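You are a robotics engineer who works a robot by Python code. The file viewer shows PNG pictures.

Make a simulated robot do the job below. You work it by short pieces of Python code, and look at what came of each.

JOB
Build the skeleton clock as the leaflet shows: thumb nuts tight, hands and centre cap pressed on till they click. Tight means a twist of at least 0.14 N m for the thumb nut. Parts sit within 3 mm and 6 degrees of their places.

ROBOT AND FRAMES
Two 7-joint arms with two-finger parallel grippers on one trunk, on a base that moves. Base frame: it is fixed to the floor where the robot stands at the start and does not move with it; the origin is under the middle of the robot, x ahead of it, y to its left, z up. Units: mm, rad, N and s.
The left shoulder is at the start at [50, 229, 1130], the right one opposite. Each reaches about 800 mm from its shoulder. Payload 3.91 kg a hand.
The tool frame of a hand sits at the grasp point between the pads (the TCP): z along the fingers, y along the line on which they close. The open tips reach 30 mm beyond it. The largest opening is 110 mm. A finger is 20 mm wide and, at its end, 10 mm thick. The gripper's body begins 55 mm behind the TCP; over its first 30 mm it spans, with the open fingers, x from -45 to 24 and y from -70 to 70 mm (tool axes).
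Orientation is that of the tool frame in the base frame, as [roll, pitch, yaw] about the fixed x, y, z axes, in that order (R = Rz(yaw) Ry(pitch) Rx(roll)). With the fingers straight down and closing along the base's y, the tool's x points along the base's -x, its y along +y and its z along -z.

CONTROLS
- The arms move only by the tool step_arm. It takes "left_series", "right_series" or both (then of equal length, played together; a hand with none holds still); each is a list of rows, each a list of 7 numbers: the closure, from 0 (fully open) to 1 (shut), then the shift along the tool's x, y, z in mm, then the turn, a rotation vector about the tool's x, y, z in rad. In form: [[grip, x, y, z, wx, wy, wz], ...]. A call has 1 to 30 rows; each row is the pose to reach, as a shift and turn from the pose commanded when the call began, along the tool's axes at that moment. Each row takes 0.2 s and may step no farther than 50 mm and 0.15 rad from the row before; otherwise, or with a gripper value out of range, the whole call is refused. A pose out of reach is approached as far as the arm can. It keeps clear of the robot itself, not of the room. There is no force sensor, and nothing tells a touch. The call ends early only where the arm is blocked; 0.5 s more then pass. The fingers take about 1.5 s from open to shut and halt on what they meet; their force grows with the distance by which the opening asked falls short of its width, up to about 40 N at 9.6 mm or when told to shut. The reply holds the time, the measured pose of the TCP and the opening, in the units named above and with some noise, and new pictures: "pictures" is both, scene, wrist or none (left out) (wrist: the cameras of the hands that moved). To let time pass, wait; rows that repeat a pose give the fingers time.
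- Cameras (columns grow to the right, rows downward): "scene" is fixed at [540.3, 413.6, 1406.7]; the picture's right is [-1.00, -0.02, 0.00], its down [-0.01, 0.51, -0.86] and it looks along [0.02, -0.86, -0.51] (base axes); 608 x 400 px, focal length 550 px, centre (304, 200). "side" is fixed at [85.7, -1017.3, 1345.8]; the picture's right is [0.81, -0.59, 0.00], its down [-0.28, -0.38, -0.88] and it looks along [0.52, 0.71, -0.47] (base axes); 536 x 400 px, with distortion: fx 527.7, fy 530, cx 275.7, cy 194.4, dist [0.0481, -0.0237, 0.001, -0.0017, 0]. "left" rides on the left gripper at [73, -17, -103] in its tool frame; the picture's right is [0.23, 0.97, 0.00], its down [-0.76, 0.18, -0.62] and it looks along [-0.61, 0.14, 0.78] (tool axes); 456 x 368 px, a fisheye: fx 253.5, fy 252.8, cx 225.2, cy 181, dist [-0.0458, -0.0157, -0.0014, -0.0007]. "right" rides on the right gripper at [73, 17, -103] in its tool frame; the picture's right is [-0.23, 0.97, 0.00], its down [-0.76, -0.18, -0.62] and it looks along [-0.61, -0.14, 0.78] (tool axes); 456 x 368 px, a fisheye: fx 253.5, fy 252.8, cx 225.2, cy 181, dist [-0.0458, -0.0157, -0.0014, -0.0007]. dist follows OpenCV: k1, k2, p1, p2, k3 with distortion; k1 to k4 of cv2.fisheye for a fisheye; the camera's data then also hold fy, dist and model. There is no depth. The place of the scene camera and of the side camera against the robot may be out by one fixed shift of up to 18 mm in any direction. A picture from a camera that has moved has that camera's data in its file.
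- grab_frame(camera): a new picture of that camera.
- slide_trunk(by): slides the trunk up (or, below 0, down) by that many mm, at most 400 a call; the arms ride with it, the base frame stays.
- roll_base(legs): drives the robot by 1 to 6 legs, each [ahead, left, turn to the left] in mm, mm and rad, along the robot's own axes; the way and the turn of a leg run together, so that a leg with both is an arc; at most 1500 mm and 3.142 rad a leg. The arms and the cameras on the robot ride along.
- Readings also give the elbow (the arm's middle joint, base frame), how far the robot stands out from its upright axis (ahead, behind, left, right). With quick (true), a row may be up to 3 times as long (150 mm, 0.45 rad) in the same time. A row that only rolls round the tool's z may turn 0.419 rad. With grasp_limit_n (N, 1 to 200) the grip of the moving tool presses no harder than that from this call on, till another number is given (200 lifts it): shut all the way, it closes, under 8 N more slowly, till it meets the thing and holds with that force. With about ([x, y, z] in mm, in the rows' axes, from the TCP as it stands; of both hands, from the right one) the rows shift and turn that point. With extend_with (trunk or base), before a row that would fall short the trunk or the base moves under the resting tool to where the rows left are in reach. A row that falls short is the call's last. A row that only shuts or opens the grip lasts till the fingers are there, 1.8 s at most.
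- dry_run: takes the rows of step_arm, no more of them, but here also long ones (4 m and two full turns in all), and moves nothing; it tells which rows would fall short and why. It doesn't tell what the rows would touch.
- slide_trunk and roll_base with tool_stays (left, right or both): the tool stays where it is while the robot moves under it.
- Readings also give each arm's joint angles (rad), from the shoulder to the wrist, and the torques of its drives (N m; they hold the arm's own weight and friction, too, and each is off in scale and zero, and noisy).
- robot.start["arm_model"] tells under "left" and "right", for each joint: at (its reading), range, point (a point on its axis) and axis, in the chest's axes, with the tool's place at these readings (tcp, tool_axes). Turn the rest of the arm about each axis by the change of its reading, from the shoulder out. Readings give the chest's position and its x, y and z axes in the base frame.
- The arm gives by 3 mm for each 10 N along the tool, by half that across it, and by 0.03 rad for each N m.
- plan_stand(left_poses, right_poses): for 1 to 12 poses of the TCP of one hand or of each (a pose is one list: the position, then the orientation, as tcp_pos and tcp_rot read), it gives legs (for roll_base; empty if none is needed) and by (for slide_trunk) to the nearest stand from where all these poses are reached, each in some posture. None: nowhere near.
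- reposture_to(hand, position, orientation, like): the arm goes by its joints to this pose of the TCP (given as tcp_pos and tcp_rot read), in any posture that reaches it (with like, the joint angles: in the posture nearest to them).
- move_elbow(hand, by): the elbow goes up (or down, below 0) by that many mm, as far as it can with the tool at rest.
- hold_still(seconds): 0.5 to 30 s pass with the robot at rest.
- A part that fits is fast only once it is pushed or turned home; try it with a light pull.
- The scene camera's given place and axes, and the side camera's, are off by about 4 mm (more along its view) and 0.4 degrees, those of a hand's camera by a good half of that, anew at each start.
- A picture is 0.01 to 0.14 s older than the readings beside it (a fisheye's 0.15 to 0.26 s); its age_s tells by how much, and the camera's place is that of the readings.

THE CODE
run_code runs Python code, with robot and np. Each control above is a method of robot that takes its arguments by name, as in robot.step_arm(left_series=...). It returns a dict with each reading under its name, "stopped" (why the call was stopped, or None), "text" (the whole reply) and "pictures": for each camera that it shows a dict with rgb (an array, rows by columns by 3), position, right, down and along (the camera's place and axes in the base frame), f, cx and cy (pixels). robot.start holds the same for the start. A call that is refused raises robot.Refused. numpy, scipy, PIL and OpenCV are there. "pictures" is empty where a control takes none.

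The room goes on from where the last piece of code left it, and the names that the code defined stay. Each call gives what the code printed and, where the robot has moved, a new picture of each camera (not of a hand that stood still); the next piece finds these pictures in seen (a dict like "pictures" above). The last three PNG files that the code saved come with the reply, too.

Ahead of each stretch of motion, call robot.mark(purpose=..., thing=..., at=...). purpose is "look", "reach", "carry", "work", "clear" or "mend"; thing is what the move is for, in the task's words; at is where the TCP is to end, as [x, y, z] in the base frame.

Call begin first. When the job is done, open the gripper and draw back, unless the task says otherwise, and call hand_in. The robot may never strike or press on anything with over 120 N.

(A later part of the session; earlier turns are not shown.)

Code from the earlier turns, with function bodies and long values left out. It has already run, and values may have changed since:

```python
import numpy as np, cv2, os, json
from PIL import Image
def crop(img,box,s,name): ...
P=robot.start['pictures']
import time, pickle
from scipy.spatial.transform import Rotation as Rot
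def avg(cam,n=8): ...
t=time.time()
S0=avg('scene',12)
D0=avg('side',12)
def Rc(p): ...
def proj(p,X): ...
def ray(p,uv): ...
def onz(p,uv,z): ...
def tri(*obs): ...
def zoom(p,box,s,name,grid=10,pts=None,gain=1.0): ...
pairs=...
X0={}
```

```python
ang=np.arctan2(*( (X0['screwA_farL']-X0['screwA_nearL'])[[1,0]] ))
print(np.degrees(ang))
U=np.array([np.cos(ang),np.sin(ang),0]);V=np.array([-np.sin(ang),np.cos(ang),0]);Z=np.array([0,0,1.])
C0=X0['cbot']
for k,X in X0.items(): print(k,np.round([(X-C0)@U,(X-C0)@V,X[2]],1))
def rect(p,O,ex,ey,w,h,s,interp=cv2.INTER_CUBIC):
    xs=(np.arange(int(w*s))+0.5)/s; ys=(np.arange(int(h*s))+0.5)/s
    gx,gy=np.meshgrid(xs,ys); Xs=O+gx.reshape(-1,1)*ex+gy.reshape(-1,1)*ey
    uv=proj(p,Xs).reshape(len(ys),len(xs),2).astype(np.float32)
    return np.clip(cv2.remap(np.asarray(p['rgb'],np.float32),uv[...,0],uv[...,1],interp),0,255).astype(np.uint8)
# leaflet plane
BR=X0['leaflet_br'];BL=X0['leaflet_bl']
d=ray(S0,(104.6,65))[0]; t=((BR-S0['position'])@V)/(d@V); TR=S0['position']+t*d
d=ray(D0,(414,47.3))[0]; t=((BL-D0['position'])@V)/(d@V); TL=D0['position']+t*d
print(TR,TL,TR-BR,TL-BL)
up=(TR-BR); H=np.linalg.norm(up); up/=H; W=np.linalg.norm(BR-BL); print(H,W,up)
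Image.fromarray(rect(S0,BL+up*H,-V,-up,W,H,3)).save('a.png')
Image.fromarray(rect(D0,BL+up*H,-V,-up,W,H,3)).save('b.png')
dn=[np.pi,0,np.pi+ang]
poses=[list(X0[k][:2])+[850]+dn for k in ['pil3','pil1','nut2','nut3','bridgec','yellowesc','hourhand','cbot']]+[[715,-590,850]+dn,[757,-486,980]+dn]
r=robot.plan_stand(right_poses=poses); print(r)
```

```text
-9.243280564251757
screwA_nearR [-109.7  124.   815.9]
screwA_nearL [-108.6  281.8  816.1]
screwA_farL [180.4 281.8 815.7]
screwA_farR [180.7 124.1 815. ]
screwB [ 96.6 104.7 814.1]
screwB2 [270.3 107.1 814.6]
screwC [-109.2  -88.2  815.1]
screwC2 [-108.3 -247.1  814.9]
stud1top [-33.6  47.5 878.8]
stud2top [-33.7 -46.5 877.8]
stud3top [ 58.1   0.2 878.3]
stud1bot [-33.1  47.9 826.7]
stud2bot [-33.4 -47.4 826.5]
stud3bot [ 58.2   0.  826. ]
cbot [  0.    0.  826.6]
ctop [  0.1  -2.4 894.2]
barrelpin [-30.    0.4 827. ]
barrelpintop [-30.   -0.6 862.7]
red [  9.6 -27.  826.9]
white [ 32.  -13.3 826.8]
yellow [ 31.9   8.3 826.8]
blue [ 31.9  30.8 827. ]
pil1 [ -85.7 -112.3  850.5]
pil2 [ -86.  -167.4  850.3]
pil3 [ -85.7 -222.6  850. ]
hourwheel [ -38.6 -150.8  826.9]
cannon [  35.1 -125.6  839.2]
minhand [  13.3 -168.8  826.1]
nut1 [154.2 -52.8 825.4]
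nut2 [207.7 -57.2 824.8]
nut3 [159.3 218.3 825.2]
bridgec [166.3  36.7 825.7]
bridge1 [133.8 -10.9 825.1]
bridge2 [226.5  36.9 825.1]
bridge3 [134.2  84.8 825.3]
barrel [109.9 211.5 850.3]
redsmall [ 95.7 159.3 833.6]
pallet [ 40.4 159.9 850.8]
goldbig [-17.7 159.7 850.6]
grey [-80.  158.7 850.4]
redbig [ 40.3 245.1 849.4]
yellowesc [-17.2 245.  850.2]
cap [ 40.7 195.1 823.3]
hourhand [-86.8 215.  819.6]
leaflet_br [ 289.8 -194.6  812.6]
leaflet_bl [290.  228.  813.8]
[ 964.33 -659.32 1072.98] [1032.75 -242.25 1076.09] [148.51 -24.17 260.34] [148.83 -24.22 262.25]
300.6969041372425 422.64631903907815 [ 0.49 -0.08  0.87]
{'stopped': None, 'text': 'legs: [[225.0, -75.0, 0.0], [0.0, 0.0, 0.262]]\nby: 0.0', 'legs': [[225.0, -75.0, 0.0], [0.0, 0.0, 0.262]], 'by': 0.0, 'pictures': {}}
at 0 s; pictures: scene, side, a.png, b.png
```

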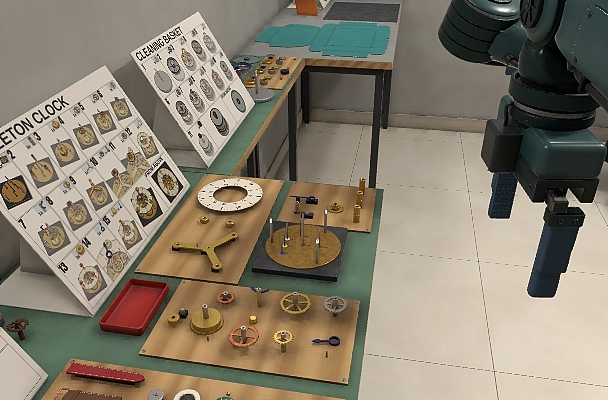

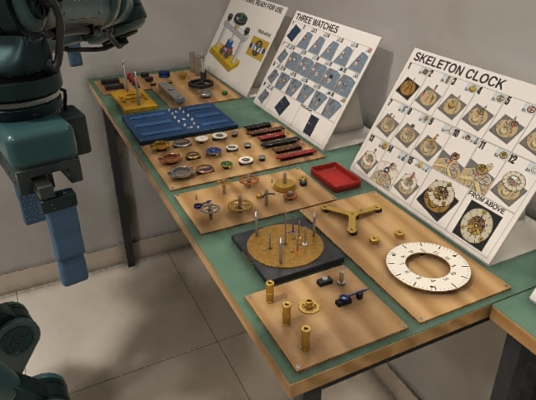

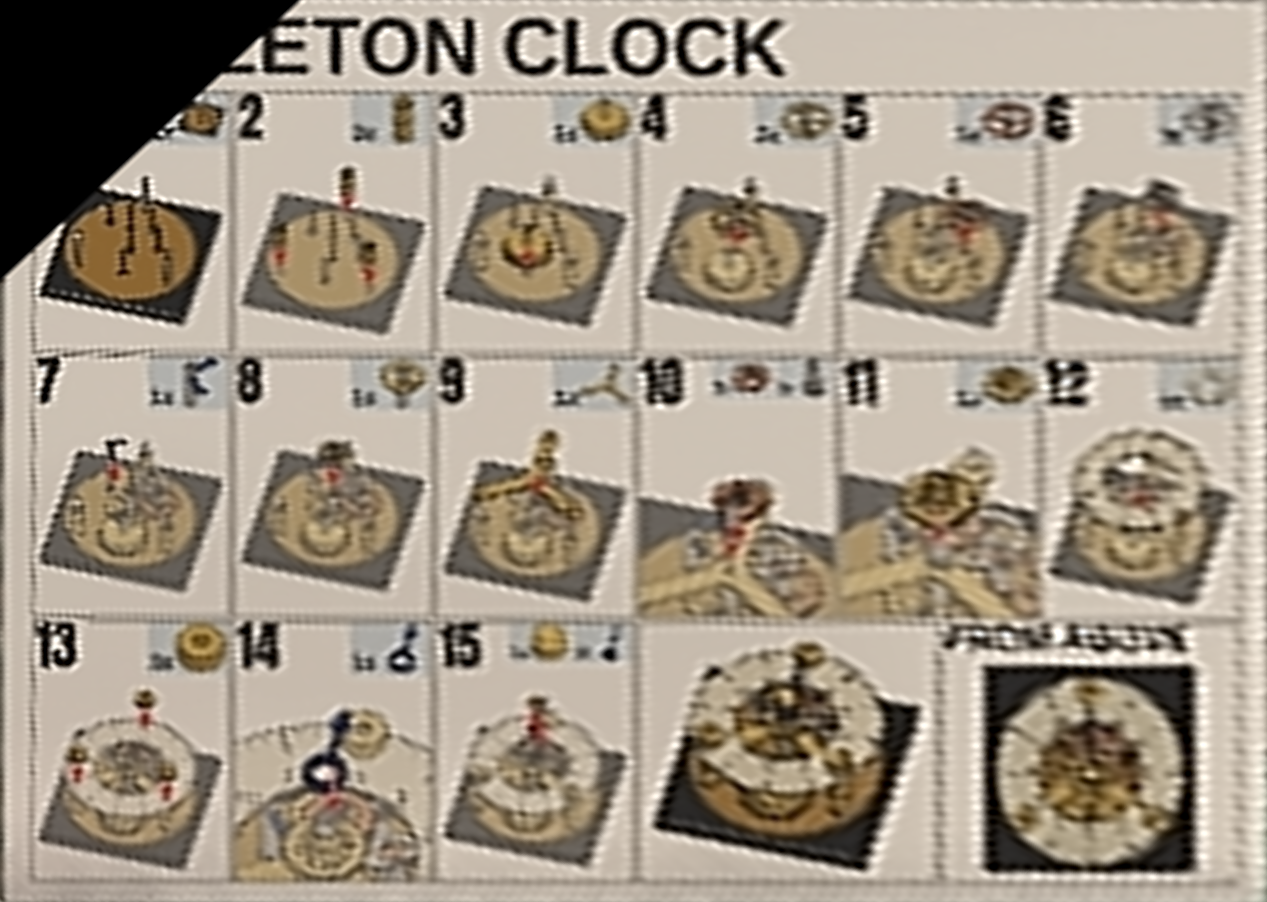

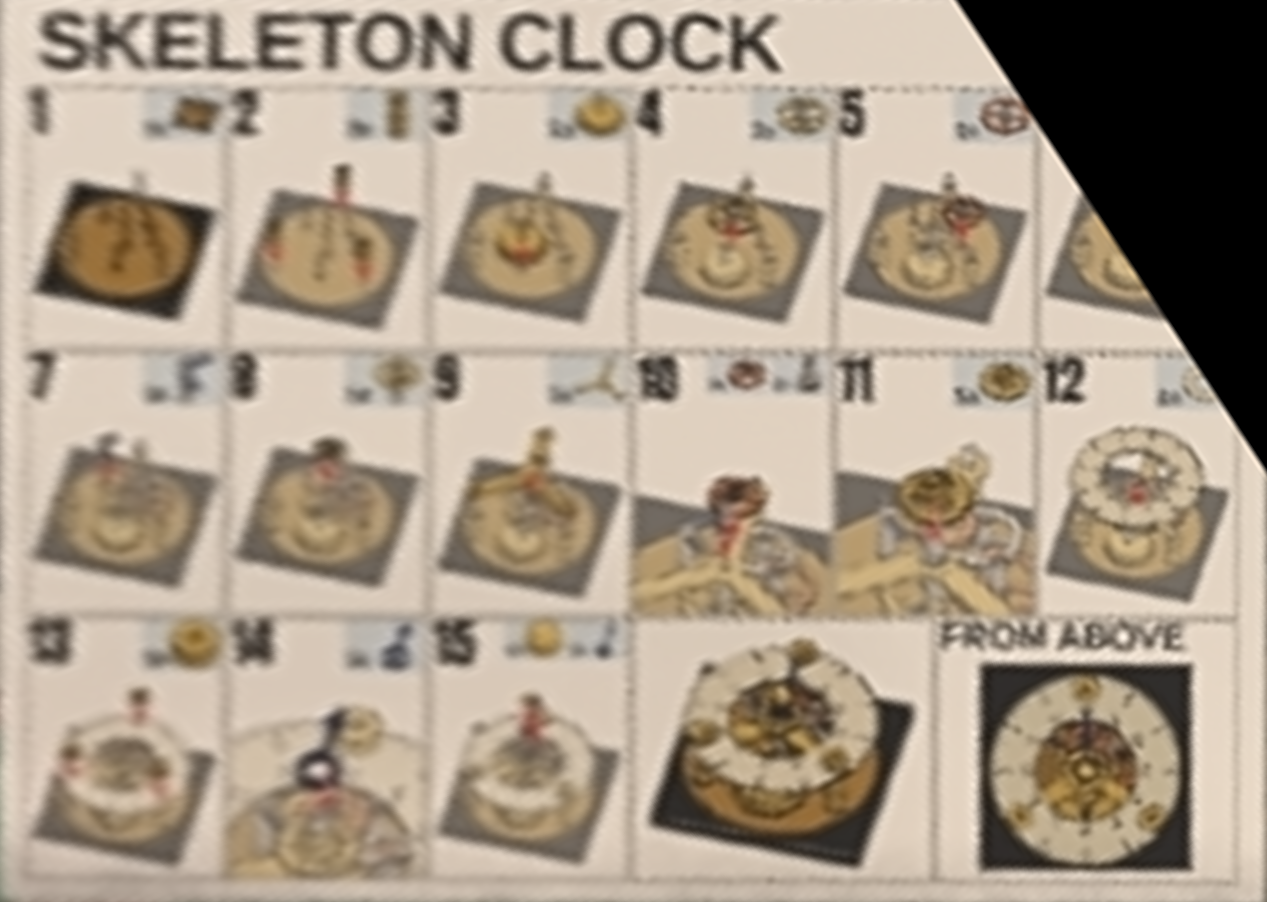

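```python
from scipy.optimize import least_squares
AM=robot.start['arm_model']
def fk(q,hand='right',full=False):
    m=AM[hand]; R=np.eye(3); t=np.zeros(3); pts=[]
    for i in range(7):
        a=np.array(m['axis'][i]); a=a/np.linalg.norm(a); p=np.array(m['point'][i])
        pts.append(R@p+t)
        Ri=Rot.from_rotvec(a*(q[i]-m['at'][i])).as_matrix()
        t=R@(p-Ri@p)+t; R=R@Ri
    P=R@np.array(m['tcp'])+t; Rt=R@np.array(m['tool_axes']).T
    return (P,Rt,pts) if full else (P,Rt)
def Rz(a): return Rot.from_euler('z',a).as_matrix()
def Rdown(yaw,tilt=0):
    # yaw: heading of the camera's forward (-tool x); tilt: fingers lean forward
    return Rz(yaw)@Rot.from_euler('y',-tilt).as_matrix()@np.diag([-1.,1,-1])
def ik(P,R,stand,q0=None,hand='right',zc=1130.2):
    x,y,h=stand; Pc=Rz(h).T@(np.array(P)-[x,y,zc]); Rc_=Rz(h).T@R
    q0=np.array(AM[hand]['at'] if q0 is None else q0); lo,hi=np.array(AM[hand]['range']).T
    def f(q):
        p,r=fk(q,hand); return np.r_[p-Pc,200*Rot.from_matrix(r@Rc_.T).as_rotvec(),0.5*(q-q0)*[1,1,1,1,1,1,0.1]]
    s=least_squares(f,np.clip(q0,lo+1e-3,hi-1e-3),bounds=(lo,hi)); return s.x,np.linalg.norm(s.fun[:6])
stand=(115,-150,np.radians(25))
for k in ['pil3','pil1','nut2','nut3','bridgec','yellowesc','hourhand','cbot']:
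    for dz in (0,80):
        q,e=ik(X0[k]+[0,0,25+dz],Rdown(ang),stand); el=Rz(stand[2])@fk(q,full=True)[2][3]+[stand[0],stand[1],1130]
        print(k,dz,q,round(e,1),el)
print(onz(robot.start['pictures']['right'],[(355,38),(412,40),(227,83),(219,145)],0))
print(tri((robot.start['pictures']['right'],(357,20)),(D0,(20,340))))
zoom(robot.start['pictures']['right'],(0,0,456,368),3,'a.png',grid=20)
```

```text
pil3 0 [1.61 0.38 1.81 2.13 1.68 1.34 1.21] 0.0 [ 567.66 -339.19 1135.07]
pil3 80 [1.72 0.35 1.55 2.16 1.47 1.47 1.24] 0.0 [ 564.83 -330.01 1171.77]
pil1 0 [ 1.54 -0.05  1.83  2.38  1.78  1.42  1.39] 0.0 [ 539.84 -208.61 1115.57]
pil1 80 [ 1.64 -0.07  1.54  2.41  1.5   1.55  1.4 ] 0.0 [ 537.01 -203.49 1151.55]
nut2 0 [1.46 0.15 1.74 1.18 1.61 1.39 2.4 ] 0.0 [ 557.88 -267.65 1094.1 ]
nut2 80 [1.59 0.13 1.64 1.23 1.53 1.51 2.39] 0.0 [ 558.39 -261.09 1135.81]
nut3 0 [ 1.57 -0.4   1.89  1.23  1.46  1.28  2.92] 0.0 [ 478.65 -118.76 1124.88]
nut3 80 [ 1.79 -0.4   1.98  1.28  1.27  1.33  2.94] 0.0 [ 473.15 -120.61 1186.88]
bridgec 0 [ 1.46 -0.17  1.72  1.44  1.66  1.4   2.45] 0.0 [ 521.79 -177.85 1094.2 ]
bridgec 80 [ 1.58 -0.18  1.62  1.48  1.56  1.53  2.44] 0.0 [ 520.84 -172.34 1132.59]
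yellowesc 0 [ 2.09 -0.4   2.57  1.77  1.17  1.01  2.77] 65.4 [ 444.99 -126.21 1260.36]
yellowesc 80 [ 2.31 -0.4   2.57  1.8   1.    1.13  2.88] 67.0 [ 414.5  -140.43 1312.48]
hourhand 0 [ 2.06 -0.4   2.57  2.08  1.48  0.99  2.34] 88.0 [ 448.46 -124.59 1252.46]
hourhand 80 [ 2.34 -0.4   2.57  2.17  1.24  1.04  2.47] 89.4 [ 408.6  -143.18 1320.24]
cbot 0 [ 1.56 -0.4   1.89  2.16  1.76  1.31  1.95] 0.0 [ 478.59 -118.79 1121.79]
cbot 80 [ 1.22 -0.4   1.28  2.21  1.75  1.88  2.01] 0.0 [ 464.11 -125.69 1033.94]
[[ 272.09   68.85    0.  ]
 [ 257.19  496.77    0.  ]
 [ 428.47 -623.57    0.  ]
 [ 762.44 -745.35    0.  ]]
(array([ 123.72, -342.15,  805.01]), [array([0.65, 4.09]), array([-5.75,  2.46])])
at 0 s; pictures: a.png
```

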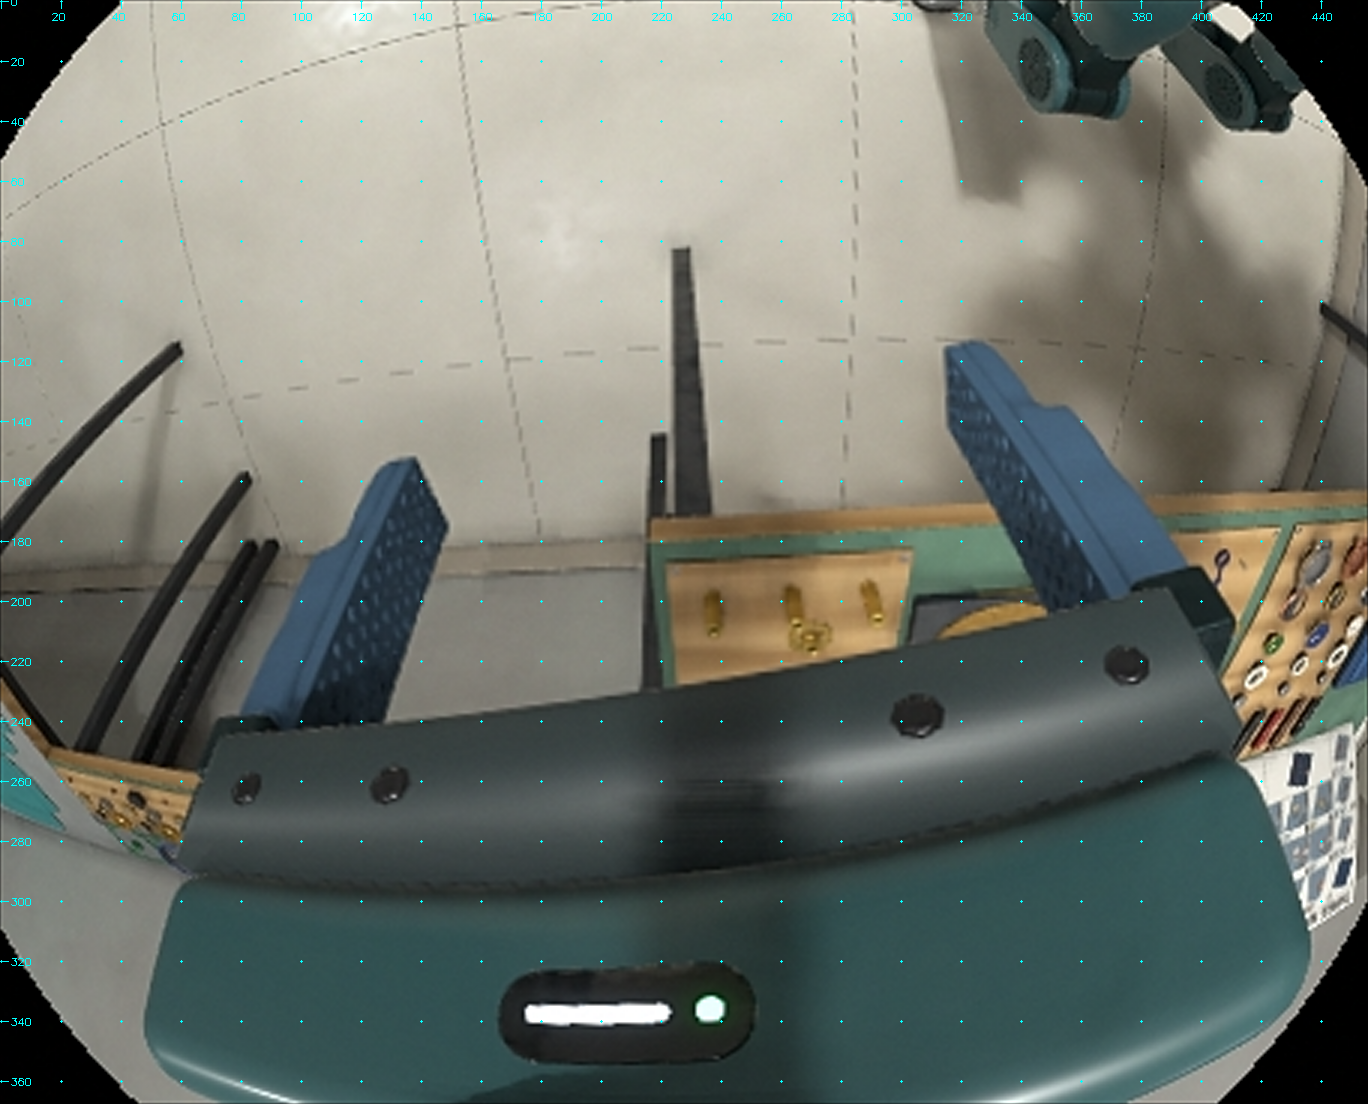

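```python
zoom(D0,(0,0,200,400),3,'a.png',grid=20,gain=1.8)
zoom(robot.start['pictures']['right'],(290,0,456,80),7,'b.png',grid=10,gain=1.8)
lo,hi=np.array(AM['right']['range']).T
keys=['pil3','nut2','nut3','yellowesc','hourhand','cbot']
def bench(u,v,z): return np.array([C0[0],C0[1],0])+U*u+V*v+Z*z
for h in (-9,0):
  for su in (-340,-300,-260):
    for sv in (0,50,100):
        sh=bench(su,sv,0); c=sh-Rz(np.radians(h))@[50,-229,0]; st=(c[0],c[1],np.radians(h))
        out=[]
        for Xk in [X0[k] for k in keys]+[bench(130,-165,825)]:
            q,e=ik(Xk+[0,0,60],Rdown(ang),st); out.append((round(e),round(q[1],2),round(q[3],2)))
        print(h,su,sv,np.round(c[:2]),'edge',round(-125-(c-bench(0,0,0))@U),' '.join('%d/%.2f/%.2f'%o for o in out))
```

```text
-9 -340 0 [ 212. -108.] edge 266 0/-0.30/2.10 0/-0.39/1.01 83/-0.40/0.53 205/-0.40/0.39 221/-0.40/2.31 52/-0.40/1.98 0/-0.32/1.35
-9 -340 50 [220. -59.] edge 266 0/-0.13/1.96 0/-0.27/0.95 65/-0.40/0.69 194/-0.40/1.40 182/-0.40/2.34 16/-0.40/2.03 0/-0.18/1.24
-9 -340 100 [228.  -9.] edge 266 0/0.03/1.79 0/-0.13/0.85 50/-0.40/0.84 159/-0.40/1.83 143/-0.40/2.35 0/-0.40/2.02 0/-0.02/1.09
-9 -300 0 [ 251. -114.] edge 226 0/-0.27/2.21 0/-0.40/1.28 105/-0.40/0.53 243/-0.40/1.84 219/-0.40/2.51 56/-0.40/2.16 0/-0.39/1.55
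-9 -300 50 [259. -65.] edge 226 0/-0.09/2.06 0/-0.39/1.23 90/-0.40/0.72 204/-0.40/2.11 179/-0.40/2.51 20/-0.40/2.18 0/-0.24/1.45
-9 -300 100 [267. -16.] edge 226 0/0.07/1.90 0/-0.26/1.15 76/-0.40/0.97 166/-0.40/2.19 140/-0.40/2.51 0/-0.40/2.17 0/-0.09/1.31
-9 -260 0 [ 291. -121.] edge 186 0/-0.21/2.31 0/-0.40/1.50 130/-0.40/0.54 244/-0.40/2.51 218/-0.40/2.51 57/-0.40/2.34 0/-0.40/1.73
-9 -260 50 [299. -71.] edge 186 0/-0.04/2.15 0/-0.40/1.45 117/-0.40/0.76 204/-0.40/2.50 179/-0.40/2.51 21/-0.40/2.33 0/-0.29/1.62
-9 -260 100 [307. -22.] edge 186 0/0.12/1.98 0/-0.35/1.38 100/-0.40/1.17 165/-0.40/2.48 141/-0.40/2.51 0/-0.40/2.31 0/-0.13/1.49
0 -340 0 [ 175. -113.] edge 301 0/-0.14/2.10 0/-0.23/1.01 49/-0.40/0.87 170/-0.40/0.94 186/-0.40/2.07 14/-0.40/2.05 0/-0.16/1.35
0 -340 50 [183. -64.] edge 301 0/0.03/1.96 0/-0.11/0.95 29/-0.40/1.01 149/-0.40/1.59 149/-0.40/2.20 0/-0.40/2.06 0/-0.02/1.24
0 -340 100 [192. -14.] edge 301 0/0.19/1.79 0/0.02/0.85 12/-0.40/1.19 118/-0.40/1.84 112/-0.40/2.28 0/-0.40/2.02 0/0.14/1.09
0 -300 0 [ 215. -119.] edge 261 0/-0.11/2.21 0/-0.35/1.28 70/-0.40/0.90 198/-0.40/1.50 192/-0.40/2.40 22/-0.40/2.20 0/-0.23/1.55
0 -300 50 [223. -70.] edge 261 0/0.07/2.06 0/-0.23/1.23 54/-0.40/1.05 165/-0.40/1.95 153/-0.40/2.45 0/-0.40/2.21 0/-0.08/1.45
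0 -300 100 [231. -21.] edge 261 0/0.23/1.90 0/-0.10/1.15 36/-0.40/1.30 129/-0.40/2.10 115/-0.40/2.48 0/-0.40/2.17 0/0.07/1.31
0 -260 0 [ 254. -126.] edge 221 0/-0.05/2.31 0/-0.40/1.50 95/-0.40/0.93 212/-0.40/2.15 194/-0.40/2.51 28/-0.40/2.35 0/-0.28/1.73
0 -260 50 [262. -76.] edge 221 0/0.12/2.15 0/-0.33/1.45 80/-0.40/1.18 173/-0.40/2.28 156/-0.40/2.51 0/-0.40/2.36 0/-0.13/1.62
0 -260 100 [270. -27.] edge 221 0/0.28/1.98 0/-0.19/1.38 58/-0.40/1.44 136/-0.40/2.34 119/-0.40/2.51 0/-0.40/2.31 0/0.03/1.49
at 0 s; pictures: a.png, b.png
```

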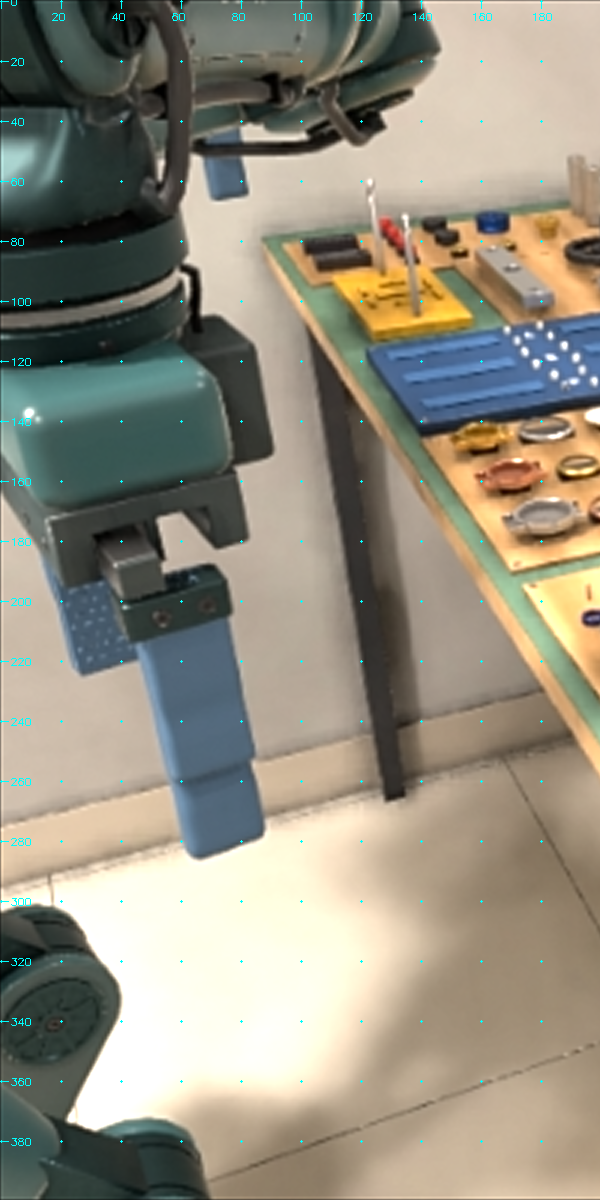

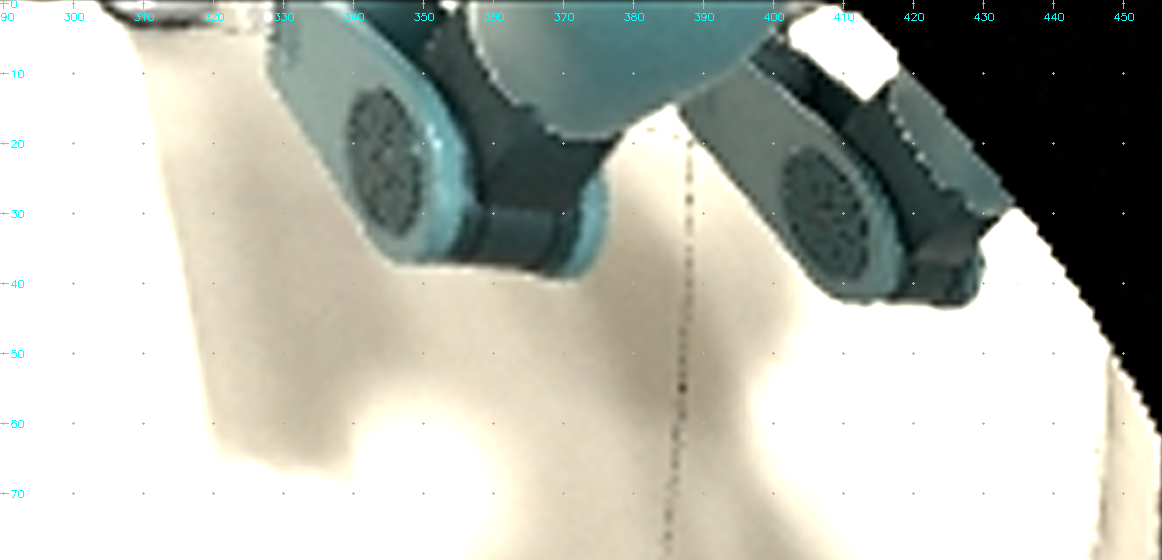

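```python
qn=np.array([1.6,0.5,-1.4,1.7,-1.2,1.6,0.0])
for h in (-9,0,10,20):
  for su in (-350,-310):
    for sv in (-50,0,50):
        sh=bench(su,sv,0); c=sh-Rz(np.radians(h))@[50,-229,0]; st=(c[0],c[1],np.radians(h))
        out=[]
        for Xk in [X0[k] for k in keys]+[bench(130,-165,825)]:
            q,e=ik(Xk+[0,0,60],Rdown(ang),st,qn); out.append((round(e),round(q[1],2),round(q[3],2),q[6]))
        lh=c+Rz(np.radians(h))@[352,-10,0]-bench(0,0,0)
        print(h,su,sv,np.round(c[:2]),'edge',round(-125-(c-bench(0,0,0))@U),'LH',round(lh@U),round(lh@V),' '.join('%d/%.2f/%.2f/%.1f'%o for o in out))
```

```text
-9 -350 -50 [ 194. -156.] edge 276 LH -49 170 0/1.64/2.18/-2.6 0/0.48/0.95/-2.7 0/-0.09/0.79/-2.3 0/0.08/1.64/-1.6 0/0.17/1.94/-1.4 0/0.85/2.02/-2.0 0/0.91/1.38/-2.7
-9 -350 0 [ 202. -106.] edge 276 LH -49 220 0/1.71/2.07/-2.8 0/0.56/0.93/-2.8 0/0.08/0.98/-2.2 0/0.24/1.78/-1.6 0/0.34/2.07/-1.4 0/1.00/2.04/-2.1 0/0.97/1.30/-2.8
-9 -350 50 [210. -57.] edge 276 LH -49 270 0/1.74/1.93/-3.0 0/0.62/0.86/-2.9 0/0.23/1.11/-2.3 0/0.40/1.90/-1.6 0/0.51/2.18/-1.5 0/1.13/2.02/-2.2 0/1.00/1.18/-3.0
-9 -310 -50 [ 233. -162.] edge 236 LH -9 170 0/1.78/2.30/-2.6 0/0.62/1.23/-2.5 0/0.02/1.08/-2.1 0/0.08/1.77/-1.4 0/0.14/2.05/-1.2 0/0.91/2.18/-1.9 0/1.03/1.58/-2.6
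-9 -310 0 [ 241. -113.] edge 236 LH -9 220 0/1.84/2.18/-2.8 0/0.71/1.21/-2.6 0/0.17/1.23/-2.1 0/0.25/1.92/-1.5 0/0.31/2.19/-1.2 0/1.07/2.19/-2.0 0/1.10/1.50/-2.7
-9 -310 50 [250. -63.] edge 236 LH -9 270 0/1.88/2.04/-3.0 0/0.78/1.16/-2.8 0/0.32/1.35/-2.1 0/0.41/2.04/-1.5 0/0.50/2.31/-1.3 0/1.22/2.18/-2.2 0/1.14/1.40/-2.9
0 -350 -50 [ 158. -161.] edge 311 LH -87 215 0/1.80/2.18/-2.6 0/0.64/0.95/-2.7 0/0.06/0.79/-2.3 0/0.24/1.64/-1.6 0/0.32/1.94/-1.4 0/1.01/2.02/-2.0 0/1.07/1.38/-2.7
0 -350 0 [ 166. -111.] edge 311 LH -87 265 0/1.87/2.07/-2.8 0/0.72/0.93/-2.8 0/0.24/0.98/-2.2 0/0.40/1.78/-1.6 0/0.49/2.07/-1.4 0/1.15/2.04/-2.1 0/1.13/1.30/-2.8
0 -350 50 [174. -62.] edge 311 LH -87 315 0/1.90/1.93/-3.0 0/0.77/0.86/-2.9 0/0.39/1.11/-2.3 0/0.56/1.90/-1.6 0/0.67/2.18/-1.5 0/1.29/2.02/-2.2 0/1.16/1.18/-3.0
0 -310 -50 [ 197. -167.] edge 271 LH -47 215 0/1.93/2.30/-2.6 0/0.78/1.23/-2.5 0/0.17/1.08/-2.1 0/0.24/1.77/-1.4 0/0.29/2.05/-1.2 0/1.06/2.18/-1.9 0/1.19/1.58/-2.6
0 -310 0 [ 205. -118.] edge 271 LH -47 265 0/2.00/2.18/-2.8 0/0.87/1.21/-2.6 0/0.33/1.23/-2.1 0/0.40/1.92/-1.5 0/0.47/2.19/-1.2 0/1.23/2.19/-2.0 0/1.25/1.50/-2.7
0 -310 50 [213. -68.] edge 271 LH -47 315 0/2.03/2.04/-3.0 0/0.93/1.16/-2.8 0/0.48/1.35/-2.1 0/0.57/2.04/-1.5 0/0.65/2.31/-1.3 0/1.38/2.18/-2.2 0/1.30/1.40/-2.9
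10 -350 -50 [ 119. -173.] edge 348 LH -137 256 0/1.97/2.18/-2.6 0/0.81/0.95/-2.7 0/0.24/0.79/-2.3 0/0.41/1.64/-1.6 0/0.50/1.94/-1.4 0/1.18/2.02/-2.0 0/1.24/1.38/-2.7
10 -350 0 [ 127. -123.] edge 348 LH -137 306 0/2.04/2.07/-2.8 0/0.89/0.93/-2.8 0/0.41/0.98/-2.2 0/0.57/1.78/-1.6 0/0.67/2.07/-1.4 0/1.33/2.04/-2.1 0/1.30/1.30/-2.8
10 -350 50 [135. -74.] edge 348 LH -137 356 0/2.07/1.93/-3.0 0/0.95/0.86/-2.9 0/0.56/1.11/-2.3 0/0.74/1.90/-1.6 0/0.84/2.18/-1.5 0/1.46/2.02/-2.2 0/1.33/1.18/-3.0
10 -310 -50 [ 158. -179.] edge 308 LH -97 256 0/2.10/2.30/-2.6 0/0.95/1.23/-2.5 0/0.35/1.08/-2.1 0/0.41/1.77/-1.4 0/0.47/2.05/-1.2 0/1.23/2.18/-1.9 0/1.36/1.58/-2.6
10 -310 0 [ 166. -130.] edge 308 LH -97 306 0/2.17/2.18/-2.8 0/1.04/1.21/-2.6 0/0.51/1.23/-2.1 0/0.58/1.92/-1.5 0/0.64/2.19/-1.2 0/1.40/2.19/-2.0 0/1.43/1.50/-2.7
10 -310 50 [174. -81.] edge 308 LH -97 356 0/2.20/2.04/-3.0 0/1.11/1.16/-2.8 0/0.65/1.35/-2.1 0/0.75/2.04/-1.5 0/0.82/2.31/-1.3 0/1.55/2.18/-2.2 0/1.47/1.40/-2.9
20 -350 -50 [  82. -192.] edge 380 LH -193 289 0/2.14/2.18/-2.6 0/0.99/0.95/-2.7 0/0.41/0.79/-2.3 0/0.59/1.64/-1.6 0/0.67/1.94/-1.4 0/1.35/2.02/-2.0 0/1.41/1.38/-2.7
20 -350 0 [  90. -142.] edge 380 LH -193 339 0/2.21/2.07/-2.8 0/1.07/0.93/-2.8 0/0.59/0.98/-2.2 0/0.75/1.78/-1.6 0/0.84/2.07/-1.4 0/1.50/2.04/-2.1 0/1.47/1.30/-2.8
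20 -350 50 [ 98. -93.] edge 380 LH -193 389 0/2.24/1.93/-3.0 0/1.12/0.86/-2.9 0/0.74/1.11/-2.3 0/0.91/1.90/-1.6 0/1.01/2.18/-1.5 0/1.63/2.02/-2.2 0/1.50/1.18/-3.0
20 -310 -50 [ 122. -198.] edge 340 LH -153 289 0/2.28/2.30/-2.6 0/1.13/1.23/-2.5 0/0.52/1.08/-2.1 0/0.59/1.77/-1.4 0/0.64/2.05/-1.2 0/1.41/2.18/-1.9 0/1.53/1.58/-2.6
20 -310 0 [ 130. -149.] edge 340 LH -153 339 0/2.34/2.18/-2.8 0/1.21/1.21/-2.6 0/0.68/1.23/-2.1 0/0.75/1.92/-1.5 0/0.81/2.19/-1.2 0/1.57/2.19/-2.0 0/1.60/1.50/-2.7
20 -310 50 [138. -99.] edge 340 LH -153 389 0/2.38/2.04/-3.0 0/1.28/1.16/-2.8 0/0.83/1.35/-2.1 0/0.92/2.04/-1.5 0/1.00/2.31/-1.3 0/1.72/2.18/-2.2 0/1.64/1.40/-2.9
at 0 s; pictures: none, as the robot has not moved
```

```python
from scipy.spatial.transform import Slerp
def eul2R(e): return Rot.from_euler('xyz',e).as_matrix()
def R2eul(R): return [float(a) for a in Rot.from_matrix(R).as_euler('xyz')]
CMD={h:dict(P=np.array(robot.start[h+'_tcp_pos'],float),R=eul2R(robot.start[h+'_tcp_rot']),g=0.0) for h in('left','right')}
LOG=[]
def path_rows(hand,wps,v=35,w=0.11,nmin=2,rnd=25):
    """wps: list of (P,R,grip). Smooth path with rounded corners and eased ends."""
    c=CMD[hand]; Ps=[c['P']]+[np.array(a[0],float) for a in wps]; Rs=[c['R']]+[a[1] for a in wps]; gs=[c['g']]+[a[2] for a in wps]
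    vs=[a[3] if len(a)>3 else v for a in wps]
    T=[0]
    for i in range(len(wps)):
        T.append(T[-1]+max(np.linalg.norm(Ps[i+1]-Ps[i])/vs[i],Rot.from_matrix(Rs[i].T@Rs[i+1]).magnitude()/w,1e-3))
    T=np.array(T); tot=T[-1]; n=int(max(nmin,np.ceil(tot+1.0)))
    sp=np.ones(n); 
    if n>2: sp[0]=0.55; sp[-1]=0.45
    s=np.cumsum(sp)/sp.sum()*tot; s[-1]=tot
    sl=Slerp(T,Rot.from_matrix(Rs)); Ps=np.array(Ps); rows=[]
    for t in s:
        P=np.array([np.interp(t,T,Ps[:,k]) for k in range(3)]); R=sl(min(t,tot)).as_matrix()
        seg=min(np.searchsorted(T,t-1e-9),len(wps)); seg=max(seg,1)
        rows.append([float(gs[seg])]+[float(a) for a in c['R'].T@(P-c['P'])]+[float(a) for a in Rot.from_matrix(c['R'].T@R).as_rotvec()])
    return rows
def show(r,hand='right'):
    P=np.array(r[hand+'_tcp_pos']);R=eul2R(r[hand+'_tcp_rot']);c=CMD[hand]
    print('t',r.get('clock'),'stopped',r['stopped'],'tcp',P,'err',P-c['P'],'rot err mrad',1000*Rot.from_matrix(R@c['R'].T).as_rotvec(),'open',r[hand+'_opening'])
    print('   q',r.get(hand+'_joint angles'),'tau',r.get(hand+'_joint torques'),'chest',r.get('chest position'))
def run_rows(hand,rows,pictures='none',**kw):
    global last
    r=robot.step_arm(**{hand+'_series':rows},pictures=pictures,**kw); c=CMD[hand]; e=rows[-1]
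    c['P']=c['P']+c['R']@np.array(e[1:4]); c['R']=c['R']@Rot.from_rotvec(e[4:7]).as_matrix(); c['g']=e[0]
    LOG.append((hand,c['P'].copy(),c['R'].copy(),c['g'],{k:v for k,v in r.items() if k!='pictures'})); last=r
    show(r,hand)
    if r['stopped']: print(r['text'])
    return r
def go(wps,hand='right',pictures='none',v=35,w=0.11,nmin=2,**kw):
    return run_rows(hand,path_rows(hand,wps,v,w,nmin),pictures,**kw)
PL=np.array([245,370,1060.]);RL=Rdown(0.9)
print(ik(PL,RL,(0,0,0),hand='left'))
rowsL=path_rows('left',[(PL,RL,0.0)],v=42)
print(len(rowsL)); print(robot.dry_run(left_series=rowsL)['text'])
Pr=np.array([640-180,-440+130,1110.]);Rr=Rdown(ang,np.radians(30))
qr,e=ik(Pr,Rr,(0,0,0),qn);print(qr,e,fk(qr,full=True)[2][3])
```

```text
(array([ 2.01,  1.7 , -1.46,  2.36, -1.21,  1.98, -1.51]), np.float64(0.002243205253936903))
11
every row is in reach
[ 1.79  1.17 -1.32  2.04 -1.74  1.66 -2.15] 0.001340197336794914 [ 184.01 -507.11   34.37]
at 0 s; pictures: scene, side
```

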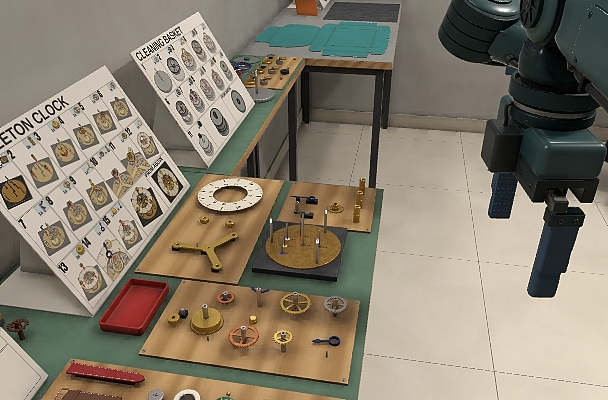

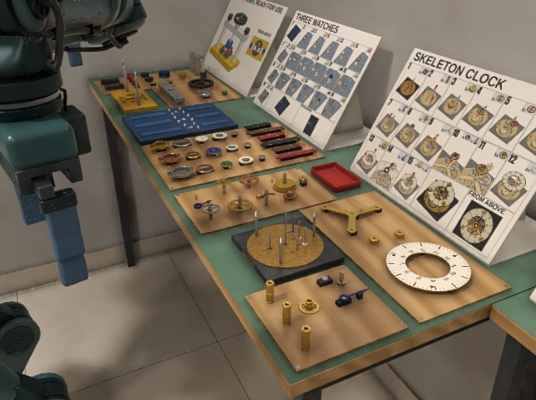

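```python
PL=np.array([255,375,1030.])
robot.mark(purpose='clear',thing='left hand, out of the right arm\'s way',at=[float(a) for a in PL])
t=time.time()
r=go([(PL,RL,0.0)],hand='left',v=42); print(time.time()-t)
robot.mark(purpose='look',thing='leaflet',at=[float(a) for a in Pr])
try:
    r=robot.reposture_to(hand='right',position=[float(a) for a in Pr],orientation=R2eul(Rr),like=[float(a) for a in qr])
    CMD['right'].update(P=Pr.copy(),R=Rr.copy()); show(r); print(r['text'])
except robot.Refused as e: print('refused',e)
print(time.time()-t)
```

```text
t 2.8 stopped None tcp [ 255.7  377.  1032.4] err [0.7 2.  2.4] rot err mrad [ 1.82 -0.93 -5.41] open 109.9
   q [1.92, 1.726, -1.504, 2.36, -1.309, 1.895, -1.569] tau [2.91, -3.24, 4.44, -2.51, 0.23, 0.1, 0.1] chest [-0.2, 0.5, 1129.9]
1.7920012474060059
refused it found no way there; nothing moved
3.258535146713257
at 3 s; pictures: scene, left, side
```

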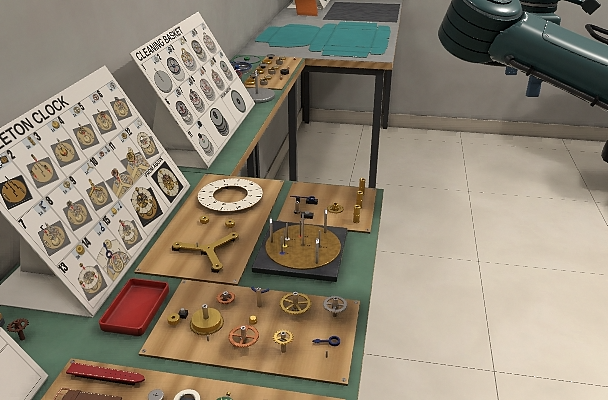

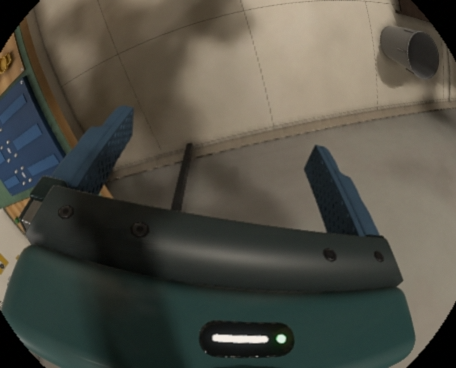

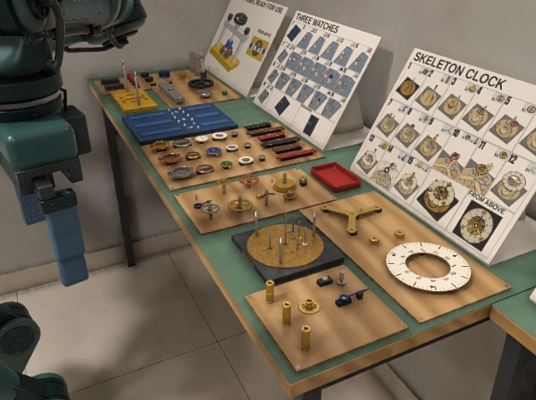

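```python
q0=np.array(last['right_joint angles'])
def dev(q0,q1):
    Ps=np.array([fk(q0+(q1-q0)*s)[0] for s in np.linspace(0,1,21)]); a,b=Ps[0],Ps[-1]; d=(b-a)/np.linalg.norm(b-a)
    t=np.clip((Ps-a)@d,0,np.linalg.norm(b-a)); return np.linalg.norm(Ps-a-t[:,None]*d,axis=1).max(), min(a[2],b[2])-Ps[:,2].min()
print(dev(q0,qr))
res=[]
for x in (460,560,660):
  for y in (-310,-450):
    for z in (1000,1110,1250):
      for tl in (0,30,60):
        R=Rdown(ang,np.radians(tl)); q,e=ik([x,y,z],R,(0,0,0),np.array([1.2,0.5,-0.8,1.5,-1.0,1.4,-1.0]))
        if e<1: res.append((dev(q0,q),x,y,z,tl,q))
for a in sorted(res,key=lambda a:a[0][0])[:12]: print(np.round(a[0]),a[1:5],a[5])
# does the arm swap its elbow by itself on a straight path?
def dry(wps,hand='right'):
    c=CMD[hand]; rows=[[w[2]]+[float(a) for a in c['R'].T@(np.array(w[0])-c['P'])]+[float(a) for a in Rot.from_matrix(c['R'].T@w[1]).as_rotvec()] for w in wps]
    r=robot.dry_run(**{hand+'_series':rows}); print({k:v for k,v in r.items() if k!='pictures'}); return r
off=np.array([180,-130,0])
dry([(Pr,Rr,0),(np.array([860,-440,1020])-off,Rdown(ang,0.7),0),(X0['pil1']-off+[0,0,80],Rdown(ang),0),(X0['hourhand']-off+[0,0,80],Rdown(ang),0)]);
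```

```text
(np.float64(414.00427681571915), np.float64(0.0))
[357.   0.] (460, -310, 1250, 60) [ 1.62  1.08 -0.79  2.12 -2.08  1.77 -2.23]
[364.   0.] (460, -310, 1250, 30) [ 1.94  0.94 -1.07  1.71 -1.68  2.01 -2.29]
[376.   0.] (460, -310, 1110, 30) [ 1.44  1.1  -0.9   2.04 -1.85  1.82 -2.19]
[386.   0.] (460, -310, 1110, 60) [ 1.16  1.29 -0.8   2.38 -2.34  1.47 -2.03]
[387.   0.] (460, -450, 1250, 30) [ 1.82  1.12 -0.91  1.51 -1.81  2.01 -2.72]
[393.   0.] (460, -310, 1110, 0) [ 1.75  0.95 -1.27  1.61 -1.44  2.01 -2.27]
[399.   0.] (460, -450, 1250, 60) [ 1.4   1.42 -0.61  1.93 -1.92  1.46 -2.6 ]
[400.   0.] (460, -310, 1000, 0) [ 1.34  1.   -1.07  1.75 -1.65  1.89 -2.27]
[408.   0.] (460, -450, 1110, 30) [ 1.29  1.38 -0.77  1.83 -1.78  1.65 -2.62]
[408.   0.] (460, -310, 1000, 30) [ 1.14  1.19 -0.96  2.15 -2.04  1.56 -2.13]
[409.   0.] (560, -310, 1250, 60) [ 1.65  0.92 -0.95  1.79 -2.23  1.58 -2.34]
[414.   0.] (560, -310, 1250, 30) [ 1.91  0.73 -1.14  1.31 -1.86  1.88 -2.5 ]
{'stopped': None, 'text': 'right hand would fall short: row 1, 2, 3, 4 (row 1: joint 2, 6 at its end (1 is at the shoulder); short by 125.0 mm and 0.175 rad; another posture of the arm reaches the last pose; with extend_with the robot looks for a place from which the rows are in reach)', 'right hand would fall short': 'row 1, 2, 3, 4 (row 1: joint 2, 6 at its end (1 is at the shoulder); short by 125.0 mm and 0.175 rad; another posture of the arm reaches the last pose; with extend_with the robot looks for a place from which the rows are in reach)'}
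at 3 s; pictures: scene, side
```

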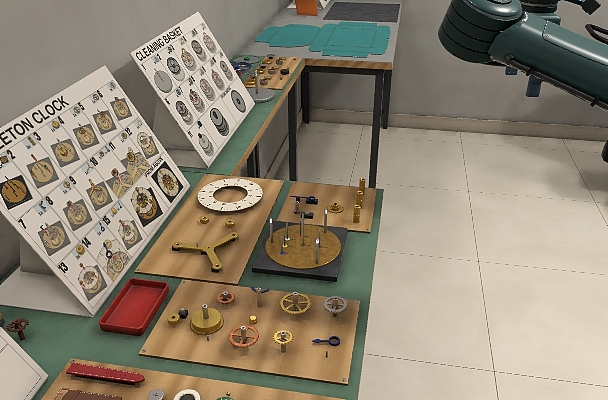

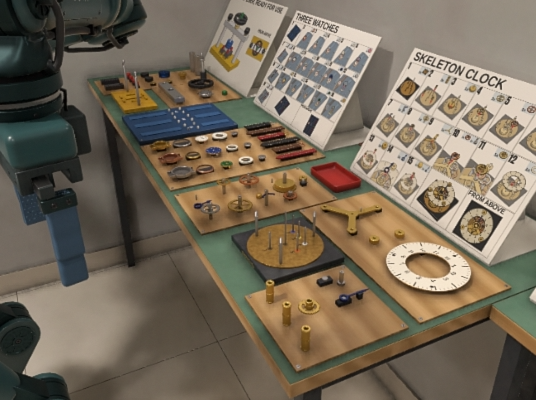

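```python
res=[]
for x in (350,450,550,620):
  for y in (-200,-330,-460):
    for z in (980,1080,1180):
      for tl in (20,40,60):
       for q3 in (-0.3,-0.7):
        R=Rdown(ang,np.radians(tl)); Pc=np.array([x,y,z-1130.])
        def f(q):
            p,r=fk(q); return np.r_[p-Pc,200*Rot.from_matrix(r@R.T).as_rotvec(),100*(q[2]-q3)]
        s=least_squares(f,np.array([1.0,0.5,q3,1.7,-0.8,1.3,-1.0]),bounds=(lo+0.05,hi-0.05),max_nfev=30)
        if np.linalg.norm(s.fun)<1: res.append((dev(q0,s.x),x,y,z,tl,s.x))
print(len(res))
for a in sorted(res,key=lambda a:a[0][0])[:20]: print(np.round(a[0]),a[1:5],a[5])
```

```text
97
[321.   0.] (350, -330, 1180, 40) [ 1.59  1.36 -0.7   2.33 -1.59  1.89 -2.12]
[333.   0.] (450, -330, 1180, 60) [ 1.03  1.07 -0.3   2.29 -2.25  1.78 -2.32]
[338.   0.] (350, -330, 1080, 20) [ 1.26  1.39 -0.7   2.31 -1.54  1.85 -2.12]
[338.   0.] (450, -330, 1080, 40) [ 0.83  1.03 -0.3   2.22 -2.16  1.86 -2.32]
[346.   0.] (450, -330, 980, 20) [ 0.67  0.9  -0.3   2.06 -2.16  1.96 -2.41]
[347.   0.] (450, -200, 980, 40) [ 0.78  0.69 -0.7   2.31 -2.61  1.92 -2.07]
[352.   0.] (450, -330, 1180, 40) [ 1.46  1.1  -0.7   2.05 -1.9   1.9  -2.27]
[353.   0.] (350, -330, 980, 20) [ 0.46  1.46 -0.3   2.41 -1.82  1.58 -2.12]
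[353.   0.] (550, -200, 1180, 60) [ 1.29  0.55 -0.7   1.97 -2.65  1.86 -2.28]
[356.   0.] (450, -460, 1080, 20) [ 0.93  1.19 -0.3   1.75 -1.9   1.94 -2.71]
[357.   0.] (550, -330, 1180, 60) [ 1.06  0.72 -0.3   1.95 -2.58  1.75 -2.61]
[360.   0.] (450, -460, 1180, 40) [ 1.1   1.28 -0.3   1.84 -1.9   1.8  -2.69]
[360.   0.] (450, -330, 1080, 20) [ 1.23  1.07 -0.7   1.97 -1.82  1.95 -2.28]
[364.   0.] (550, -330, 1080, 40) [ 0.94  0.67 -0.3   1.85 -2.5   1.88 -2.63]
[364.   0.] (450, -330, 1080, 60) [ 0.59  1.28 -0.3   2.42 -2.43  1.42 -2.11]
[367.   0.] (550, -200, 1080, 40) [ 1.16  0.54 -0.7   1.87 -2.49  1.92 -2.26]
[367.   0.] (450, -330, 980, 40) [ 0.46  1.11 -0.3   2.28 -2.35  1.56 -2.26]
[371.   0.] (450, -330, 1180, 60) [ 1.33  1.28 -0.7   2.29 -2.13  1.58 -2.17]
[375.   0.] (550, -330, 1080, 60) [ 0.73  0.81 -0.3   2.06 -2.65  1.52 -2.5 ]
[378.   0.] (350, -330, 980, 20) [ 0.84  1.52 -0.7   2.41 -1.79  1.51 -2.1 ]
at 3 s; pictures: none, as the robot has not moved
```

```python
res=[]
for x in (400,500,600):
  for y in (-200,-330,-460,-560):
    for z in (980,1080,1180,1280):
      for tl in (30,60,85):
       for q3 in (-0.3,-0.8):
        R=Rdown(ang,np.radians(tl)); Pc=np.array([x,y,z-1130.])
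        def f(q):
            p,r=fk(q); return np.r_[p-Pc,200*Rot.from_matrix(r@R.T).as_rotvec(),100*(q[2]-q3)]
        s=least_squares(f,np.array([1.0,0.5,q3,1.7,1.0,-1.0,0.8]),bounds=(lo+0.05,hi-0.05),max_nfev=25)
        if np.linalg.norm(s.fun)<1: res.append((dev(q0,s.x),x,y,z,tl,s.x))
print(len(res))
for a in sorted(res,key=lambda a:a[0][0])[:25]: print(np.round(a[0]),a[1:5],a[5])
```

```text
182
[372.   0.] (500, -200, 980, 85) [ 0.06  0.14 -0.3   2.24 -0.55 -0.93  0.56]
[382.   0.] (500, -200, 1080, 85) [ 0.35  0.12 -0.3   2.35 -0.4  -1.29  0.38]
[398.   0.] (600, -200, 980, 85) [ 0.34  0.13 -0.3   1.88 -0.5  -0.86  0.62]
[398.   0.] (500, -200, 1180, 85) [ 0.73  0.12 -0.3   2.33 -0.27 -1.62  0.31]
[405.   0.] (600, -200, 1080, 85) [ 0.56  0.14 -0.3   1.97 -0.34 -1.12  0.47]
[409.   0.] (500, -200, 1280, 85) [ 1.12  0.14 -0.3   2.18 -0.14 -1.84  0.31]
[412.   0.] (600, -200, 1180, 85) [ 0.84  0.14 -0.3   1.96 -0.23 -1.36  0.39]
[412.   0.] (600, -560, 980, 85) [ 0.33  1.13 -0.3   1.41  0.11 -0.17  1.05]
[419.   0.] (500, -200, 980, 60) [ 0.34  0.16 -0.3   2.25 -0.21 -1.58  0.42]
[419.   0.] (600, -200, 1280, 85) [ 1.15  0.13 -0.3   1.83 -0.13 -1.52  0.35]
[419.   0.] (600, -330, 980, 85) [ 0.34  0.65 -0.3   1.87 -0.22 -0.76  0.89]
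[422.   0.] (500, -330, 980, 85) [ 0.05  0.96 -0.3   2.23 -0.35 -0.91  1.25]
[424.   0.] (600, -460, 980, 85) [ 0.31  1.01 -0.3   1.69 -0.1  -0.46  1.14]
[427.   0.] (600, -560, 1080, 85) [ 0.49  1.24 -0.3   1.51  0.64 -0.34  0.61]
[430.   0.] (600, -330, 1080, 85) [ 0.56  0.71 -0.3   1.97  0.02 -0.98  0.74]
[432.   0.] (500, -200, 1080, 60) [ 0.68  0.16 -0.3   2.26 -0.1  -1.91  0.39]
[439.   0.] (600, -460, 1080, 85) [ 0.5   1.12 -0.3   1.77  0.27 -0.62  0.89]
[439.   0.] (600, -560, 1180, 85) [ 0.79  1.22 -0.3   1.49  0.91 -0.59  0.3 ]
[440.   0.] (600, -200, 980, 60) [ 0.56  0.15 -0.3   1.87 -0.14 -1.41  0.44]
[441.   0.] (600, -330, 1180, 85) [ 0.84  0.7  -0.3   1.95  0.21 -1.19  0.6 ]
[441.   0.] (600, -330, 1280, 85) [ 1.15  0.61 -0.3   1.82  0.3  -1.36  0.45]
[442.   0.] (500, -460, 980, 85) [-0.21  1.63 -0.3   2.03 -0.62 -0.74  2.2 ]
[443.   0.] (500, -330, 1080, 85) [ 0.33  1.11 -0.3   2.34  0.01 -1.1   1.13]
[444.   0.] (600, -560, 1280, 85) [ 1.17  1.07 -0.3   1.36  0.92 -0.9   0.08]
[448.   0.] (600, -460, 1180, 85) [ 0.78  1.1  -0.3   1.76  0.55 -0.82  0.61]
at 3 s; pictures: none, as the robot has not moved
```

```python
qB=np.array([1.6,0.9,-1.3,1.8,1.9,-1.6,1.1])
qrB,e=ik(Pr,Rr,(0,0,0),qB);print(qrB,e,dev(q0,qrB))
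from scipy.optimize import minimize
def dev2(a,b):
    Ps=np.array([fk(a+(b-a)*s)[0] for s in np.linspace(0,1,7)]); p,q=Ps[0],Ps[-1]; L=np.linalg.norm(q-p); d=(q-p)/L
    t=np.clip((Ps-p)@d,0,L); return np.linalg.norm(Ps-p-t[:,None]*d,axis=1).max(), min(p[2],q[2])-Ps[:,2].min(), np.linalg.norm(np.diff(Ps,axis=0),axis=1).sum(),Ps[:,2].min()
for qe in (qrB,qr):
    def cost(m):
        a=dev2(q0,m);b=dev2(m,qe)
        return a[2]+b[2]+60*(np.linalg.norm(m-q0)+np.linalg.norm(qe-m))+5*(max(a[0]-160,0)+max(b[0]-160,0)+max(a[1]-25,0)+max(b[1]-25,0)+max(-130-min(a[3],b[3]),0))
    for m0 in ([1.0,0.7,0,1.0,1.5,0,1.0],[0.6,1.0,0,1.7,0,0.5,-0.5]):
        s=minimize(cost,m0,method='Powell',bounds=list(zip(lo+0.15,hi-0.15)),options=dict(maxfev=1500))
        m=s.x; P,R=fk(m); print(round(s.fun),m,np.round(dev2(q0,m)),np.round(dev2(m,qe)),P+[0,0,1130],R[:,2])
```

```text
[ 1.75  1.17 -1.28  2.04  1.39 -1.67  0.99] 0.00091464326002443 (np.float64(595.8965961078841), np.float64(0.0))
1819 [ 1.55 -0.25  0.02  1.02  0.44  1.27  0.94] [152.   0. 717. -40.] [160.   0. 766. -20.] [ 439.84 -219.17 1519.6 ] [-0.45 -0.55  0.7 ]
1685 [ 0.85 -0.25 -0.06  1.53  0.    1.14  0.94] [160.   0. 676. -40.] [160.   0. 649. -20.] [ 438.01 -163.52 1326.35] [-0.35 -0.19  0.92]
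1224 [ 1.11  0.82  0.25  2.06 -0.33  1.86 -0.55] [158.   0. 515. -40.] [ 95.   0. 392. -20.] [ 176.24 -261.97 1264.61] [-0.35  0.81 -0.46]
1159 [ 0.17  0.47  0.88  1.5   0.17  1.86 -0.24] [ 77.   2. 224. -42.] [152.   0. 555. -20.] [ 207.19 -512.87 1111.96] [-0.39  0.5   0.77]
at 3 s; pictures: none, as the robot has not moved
```

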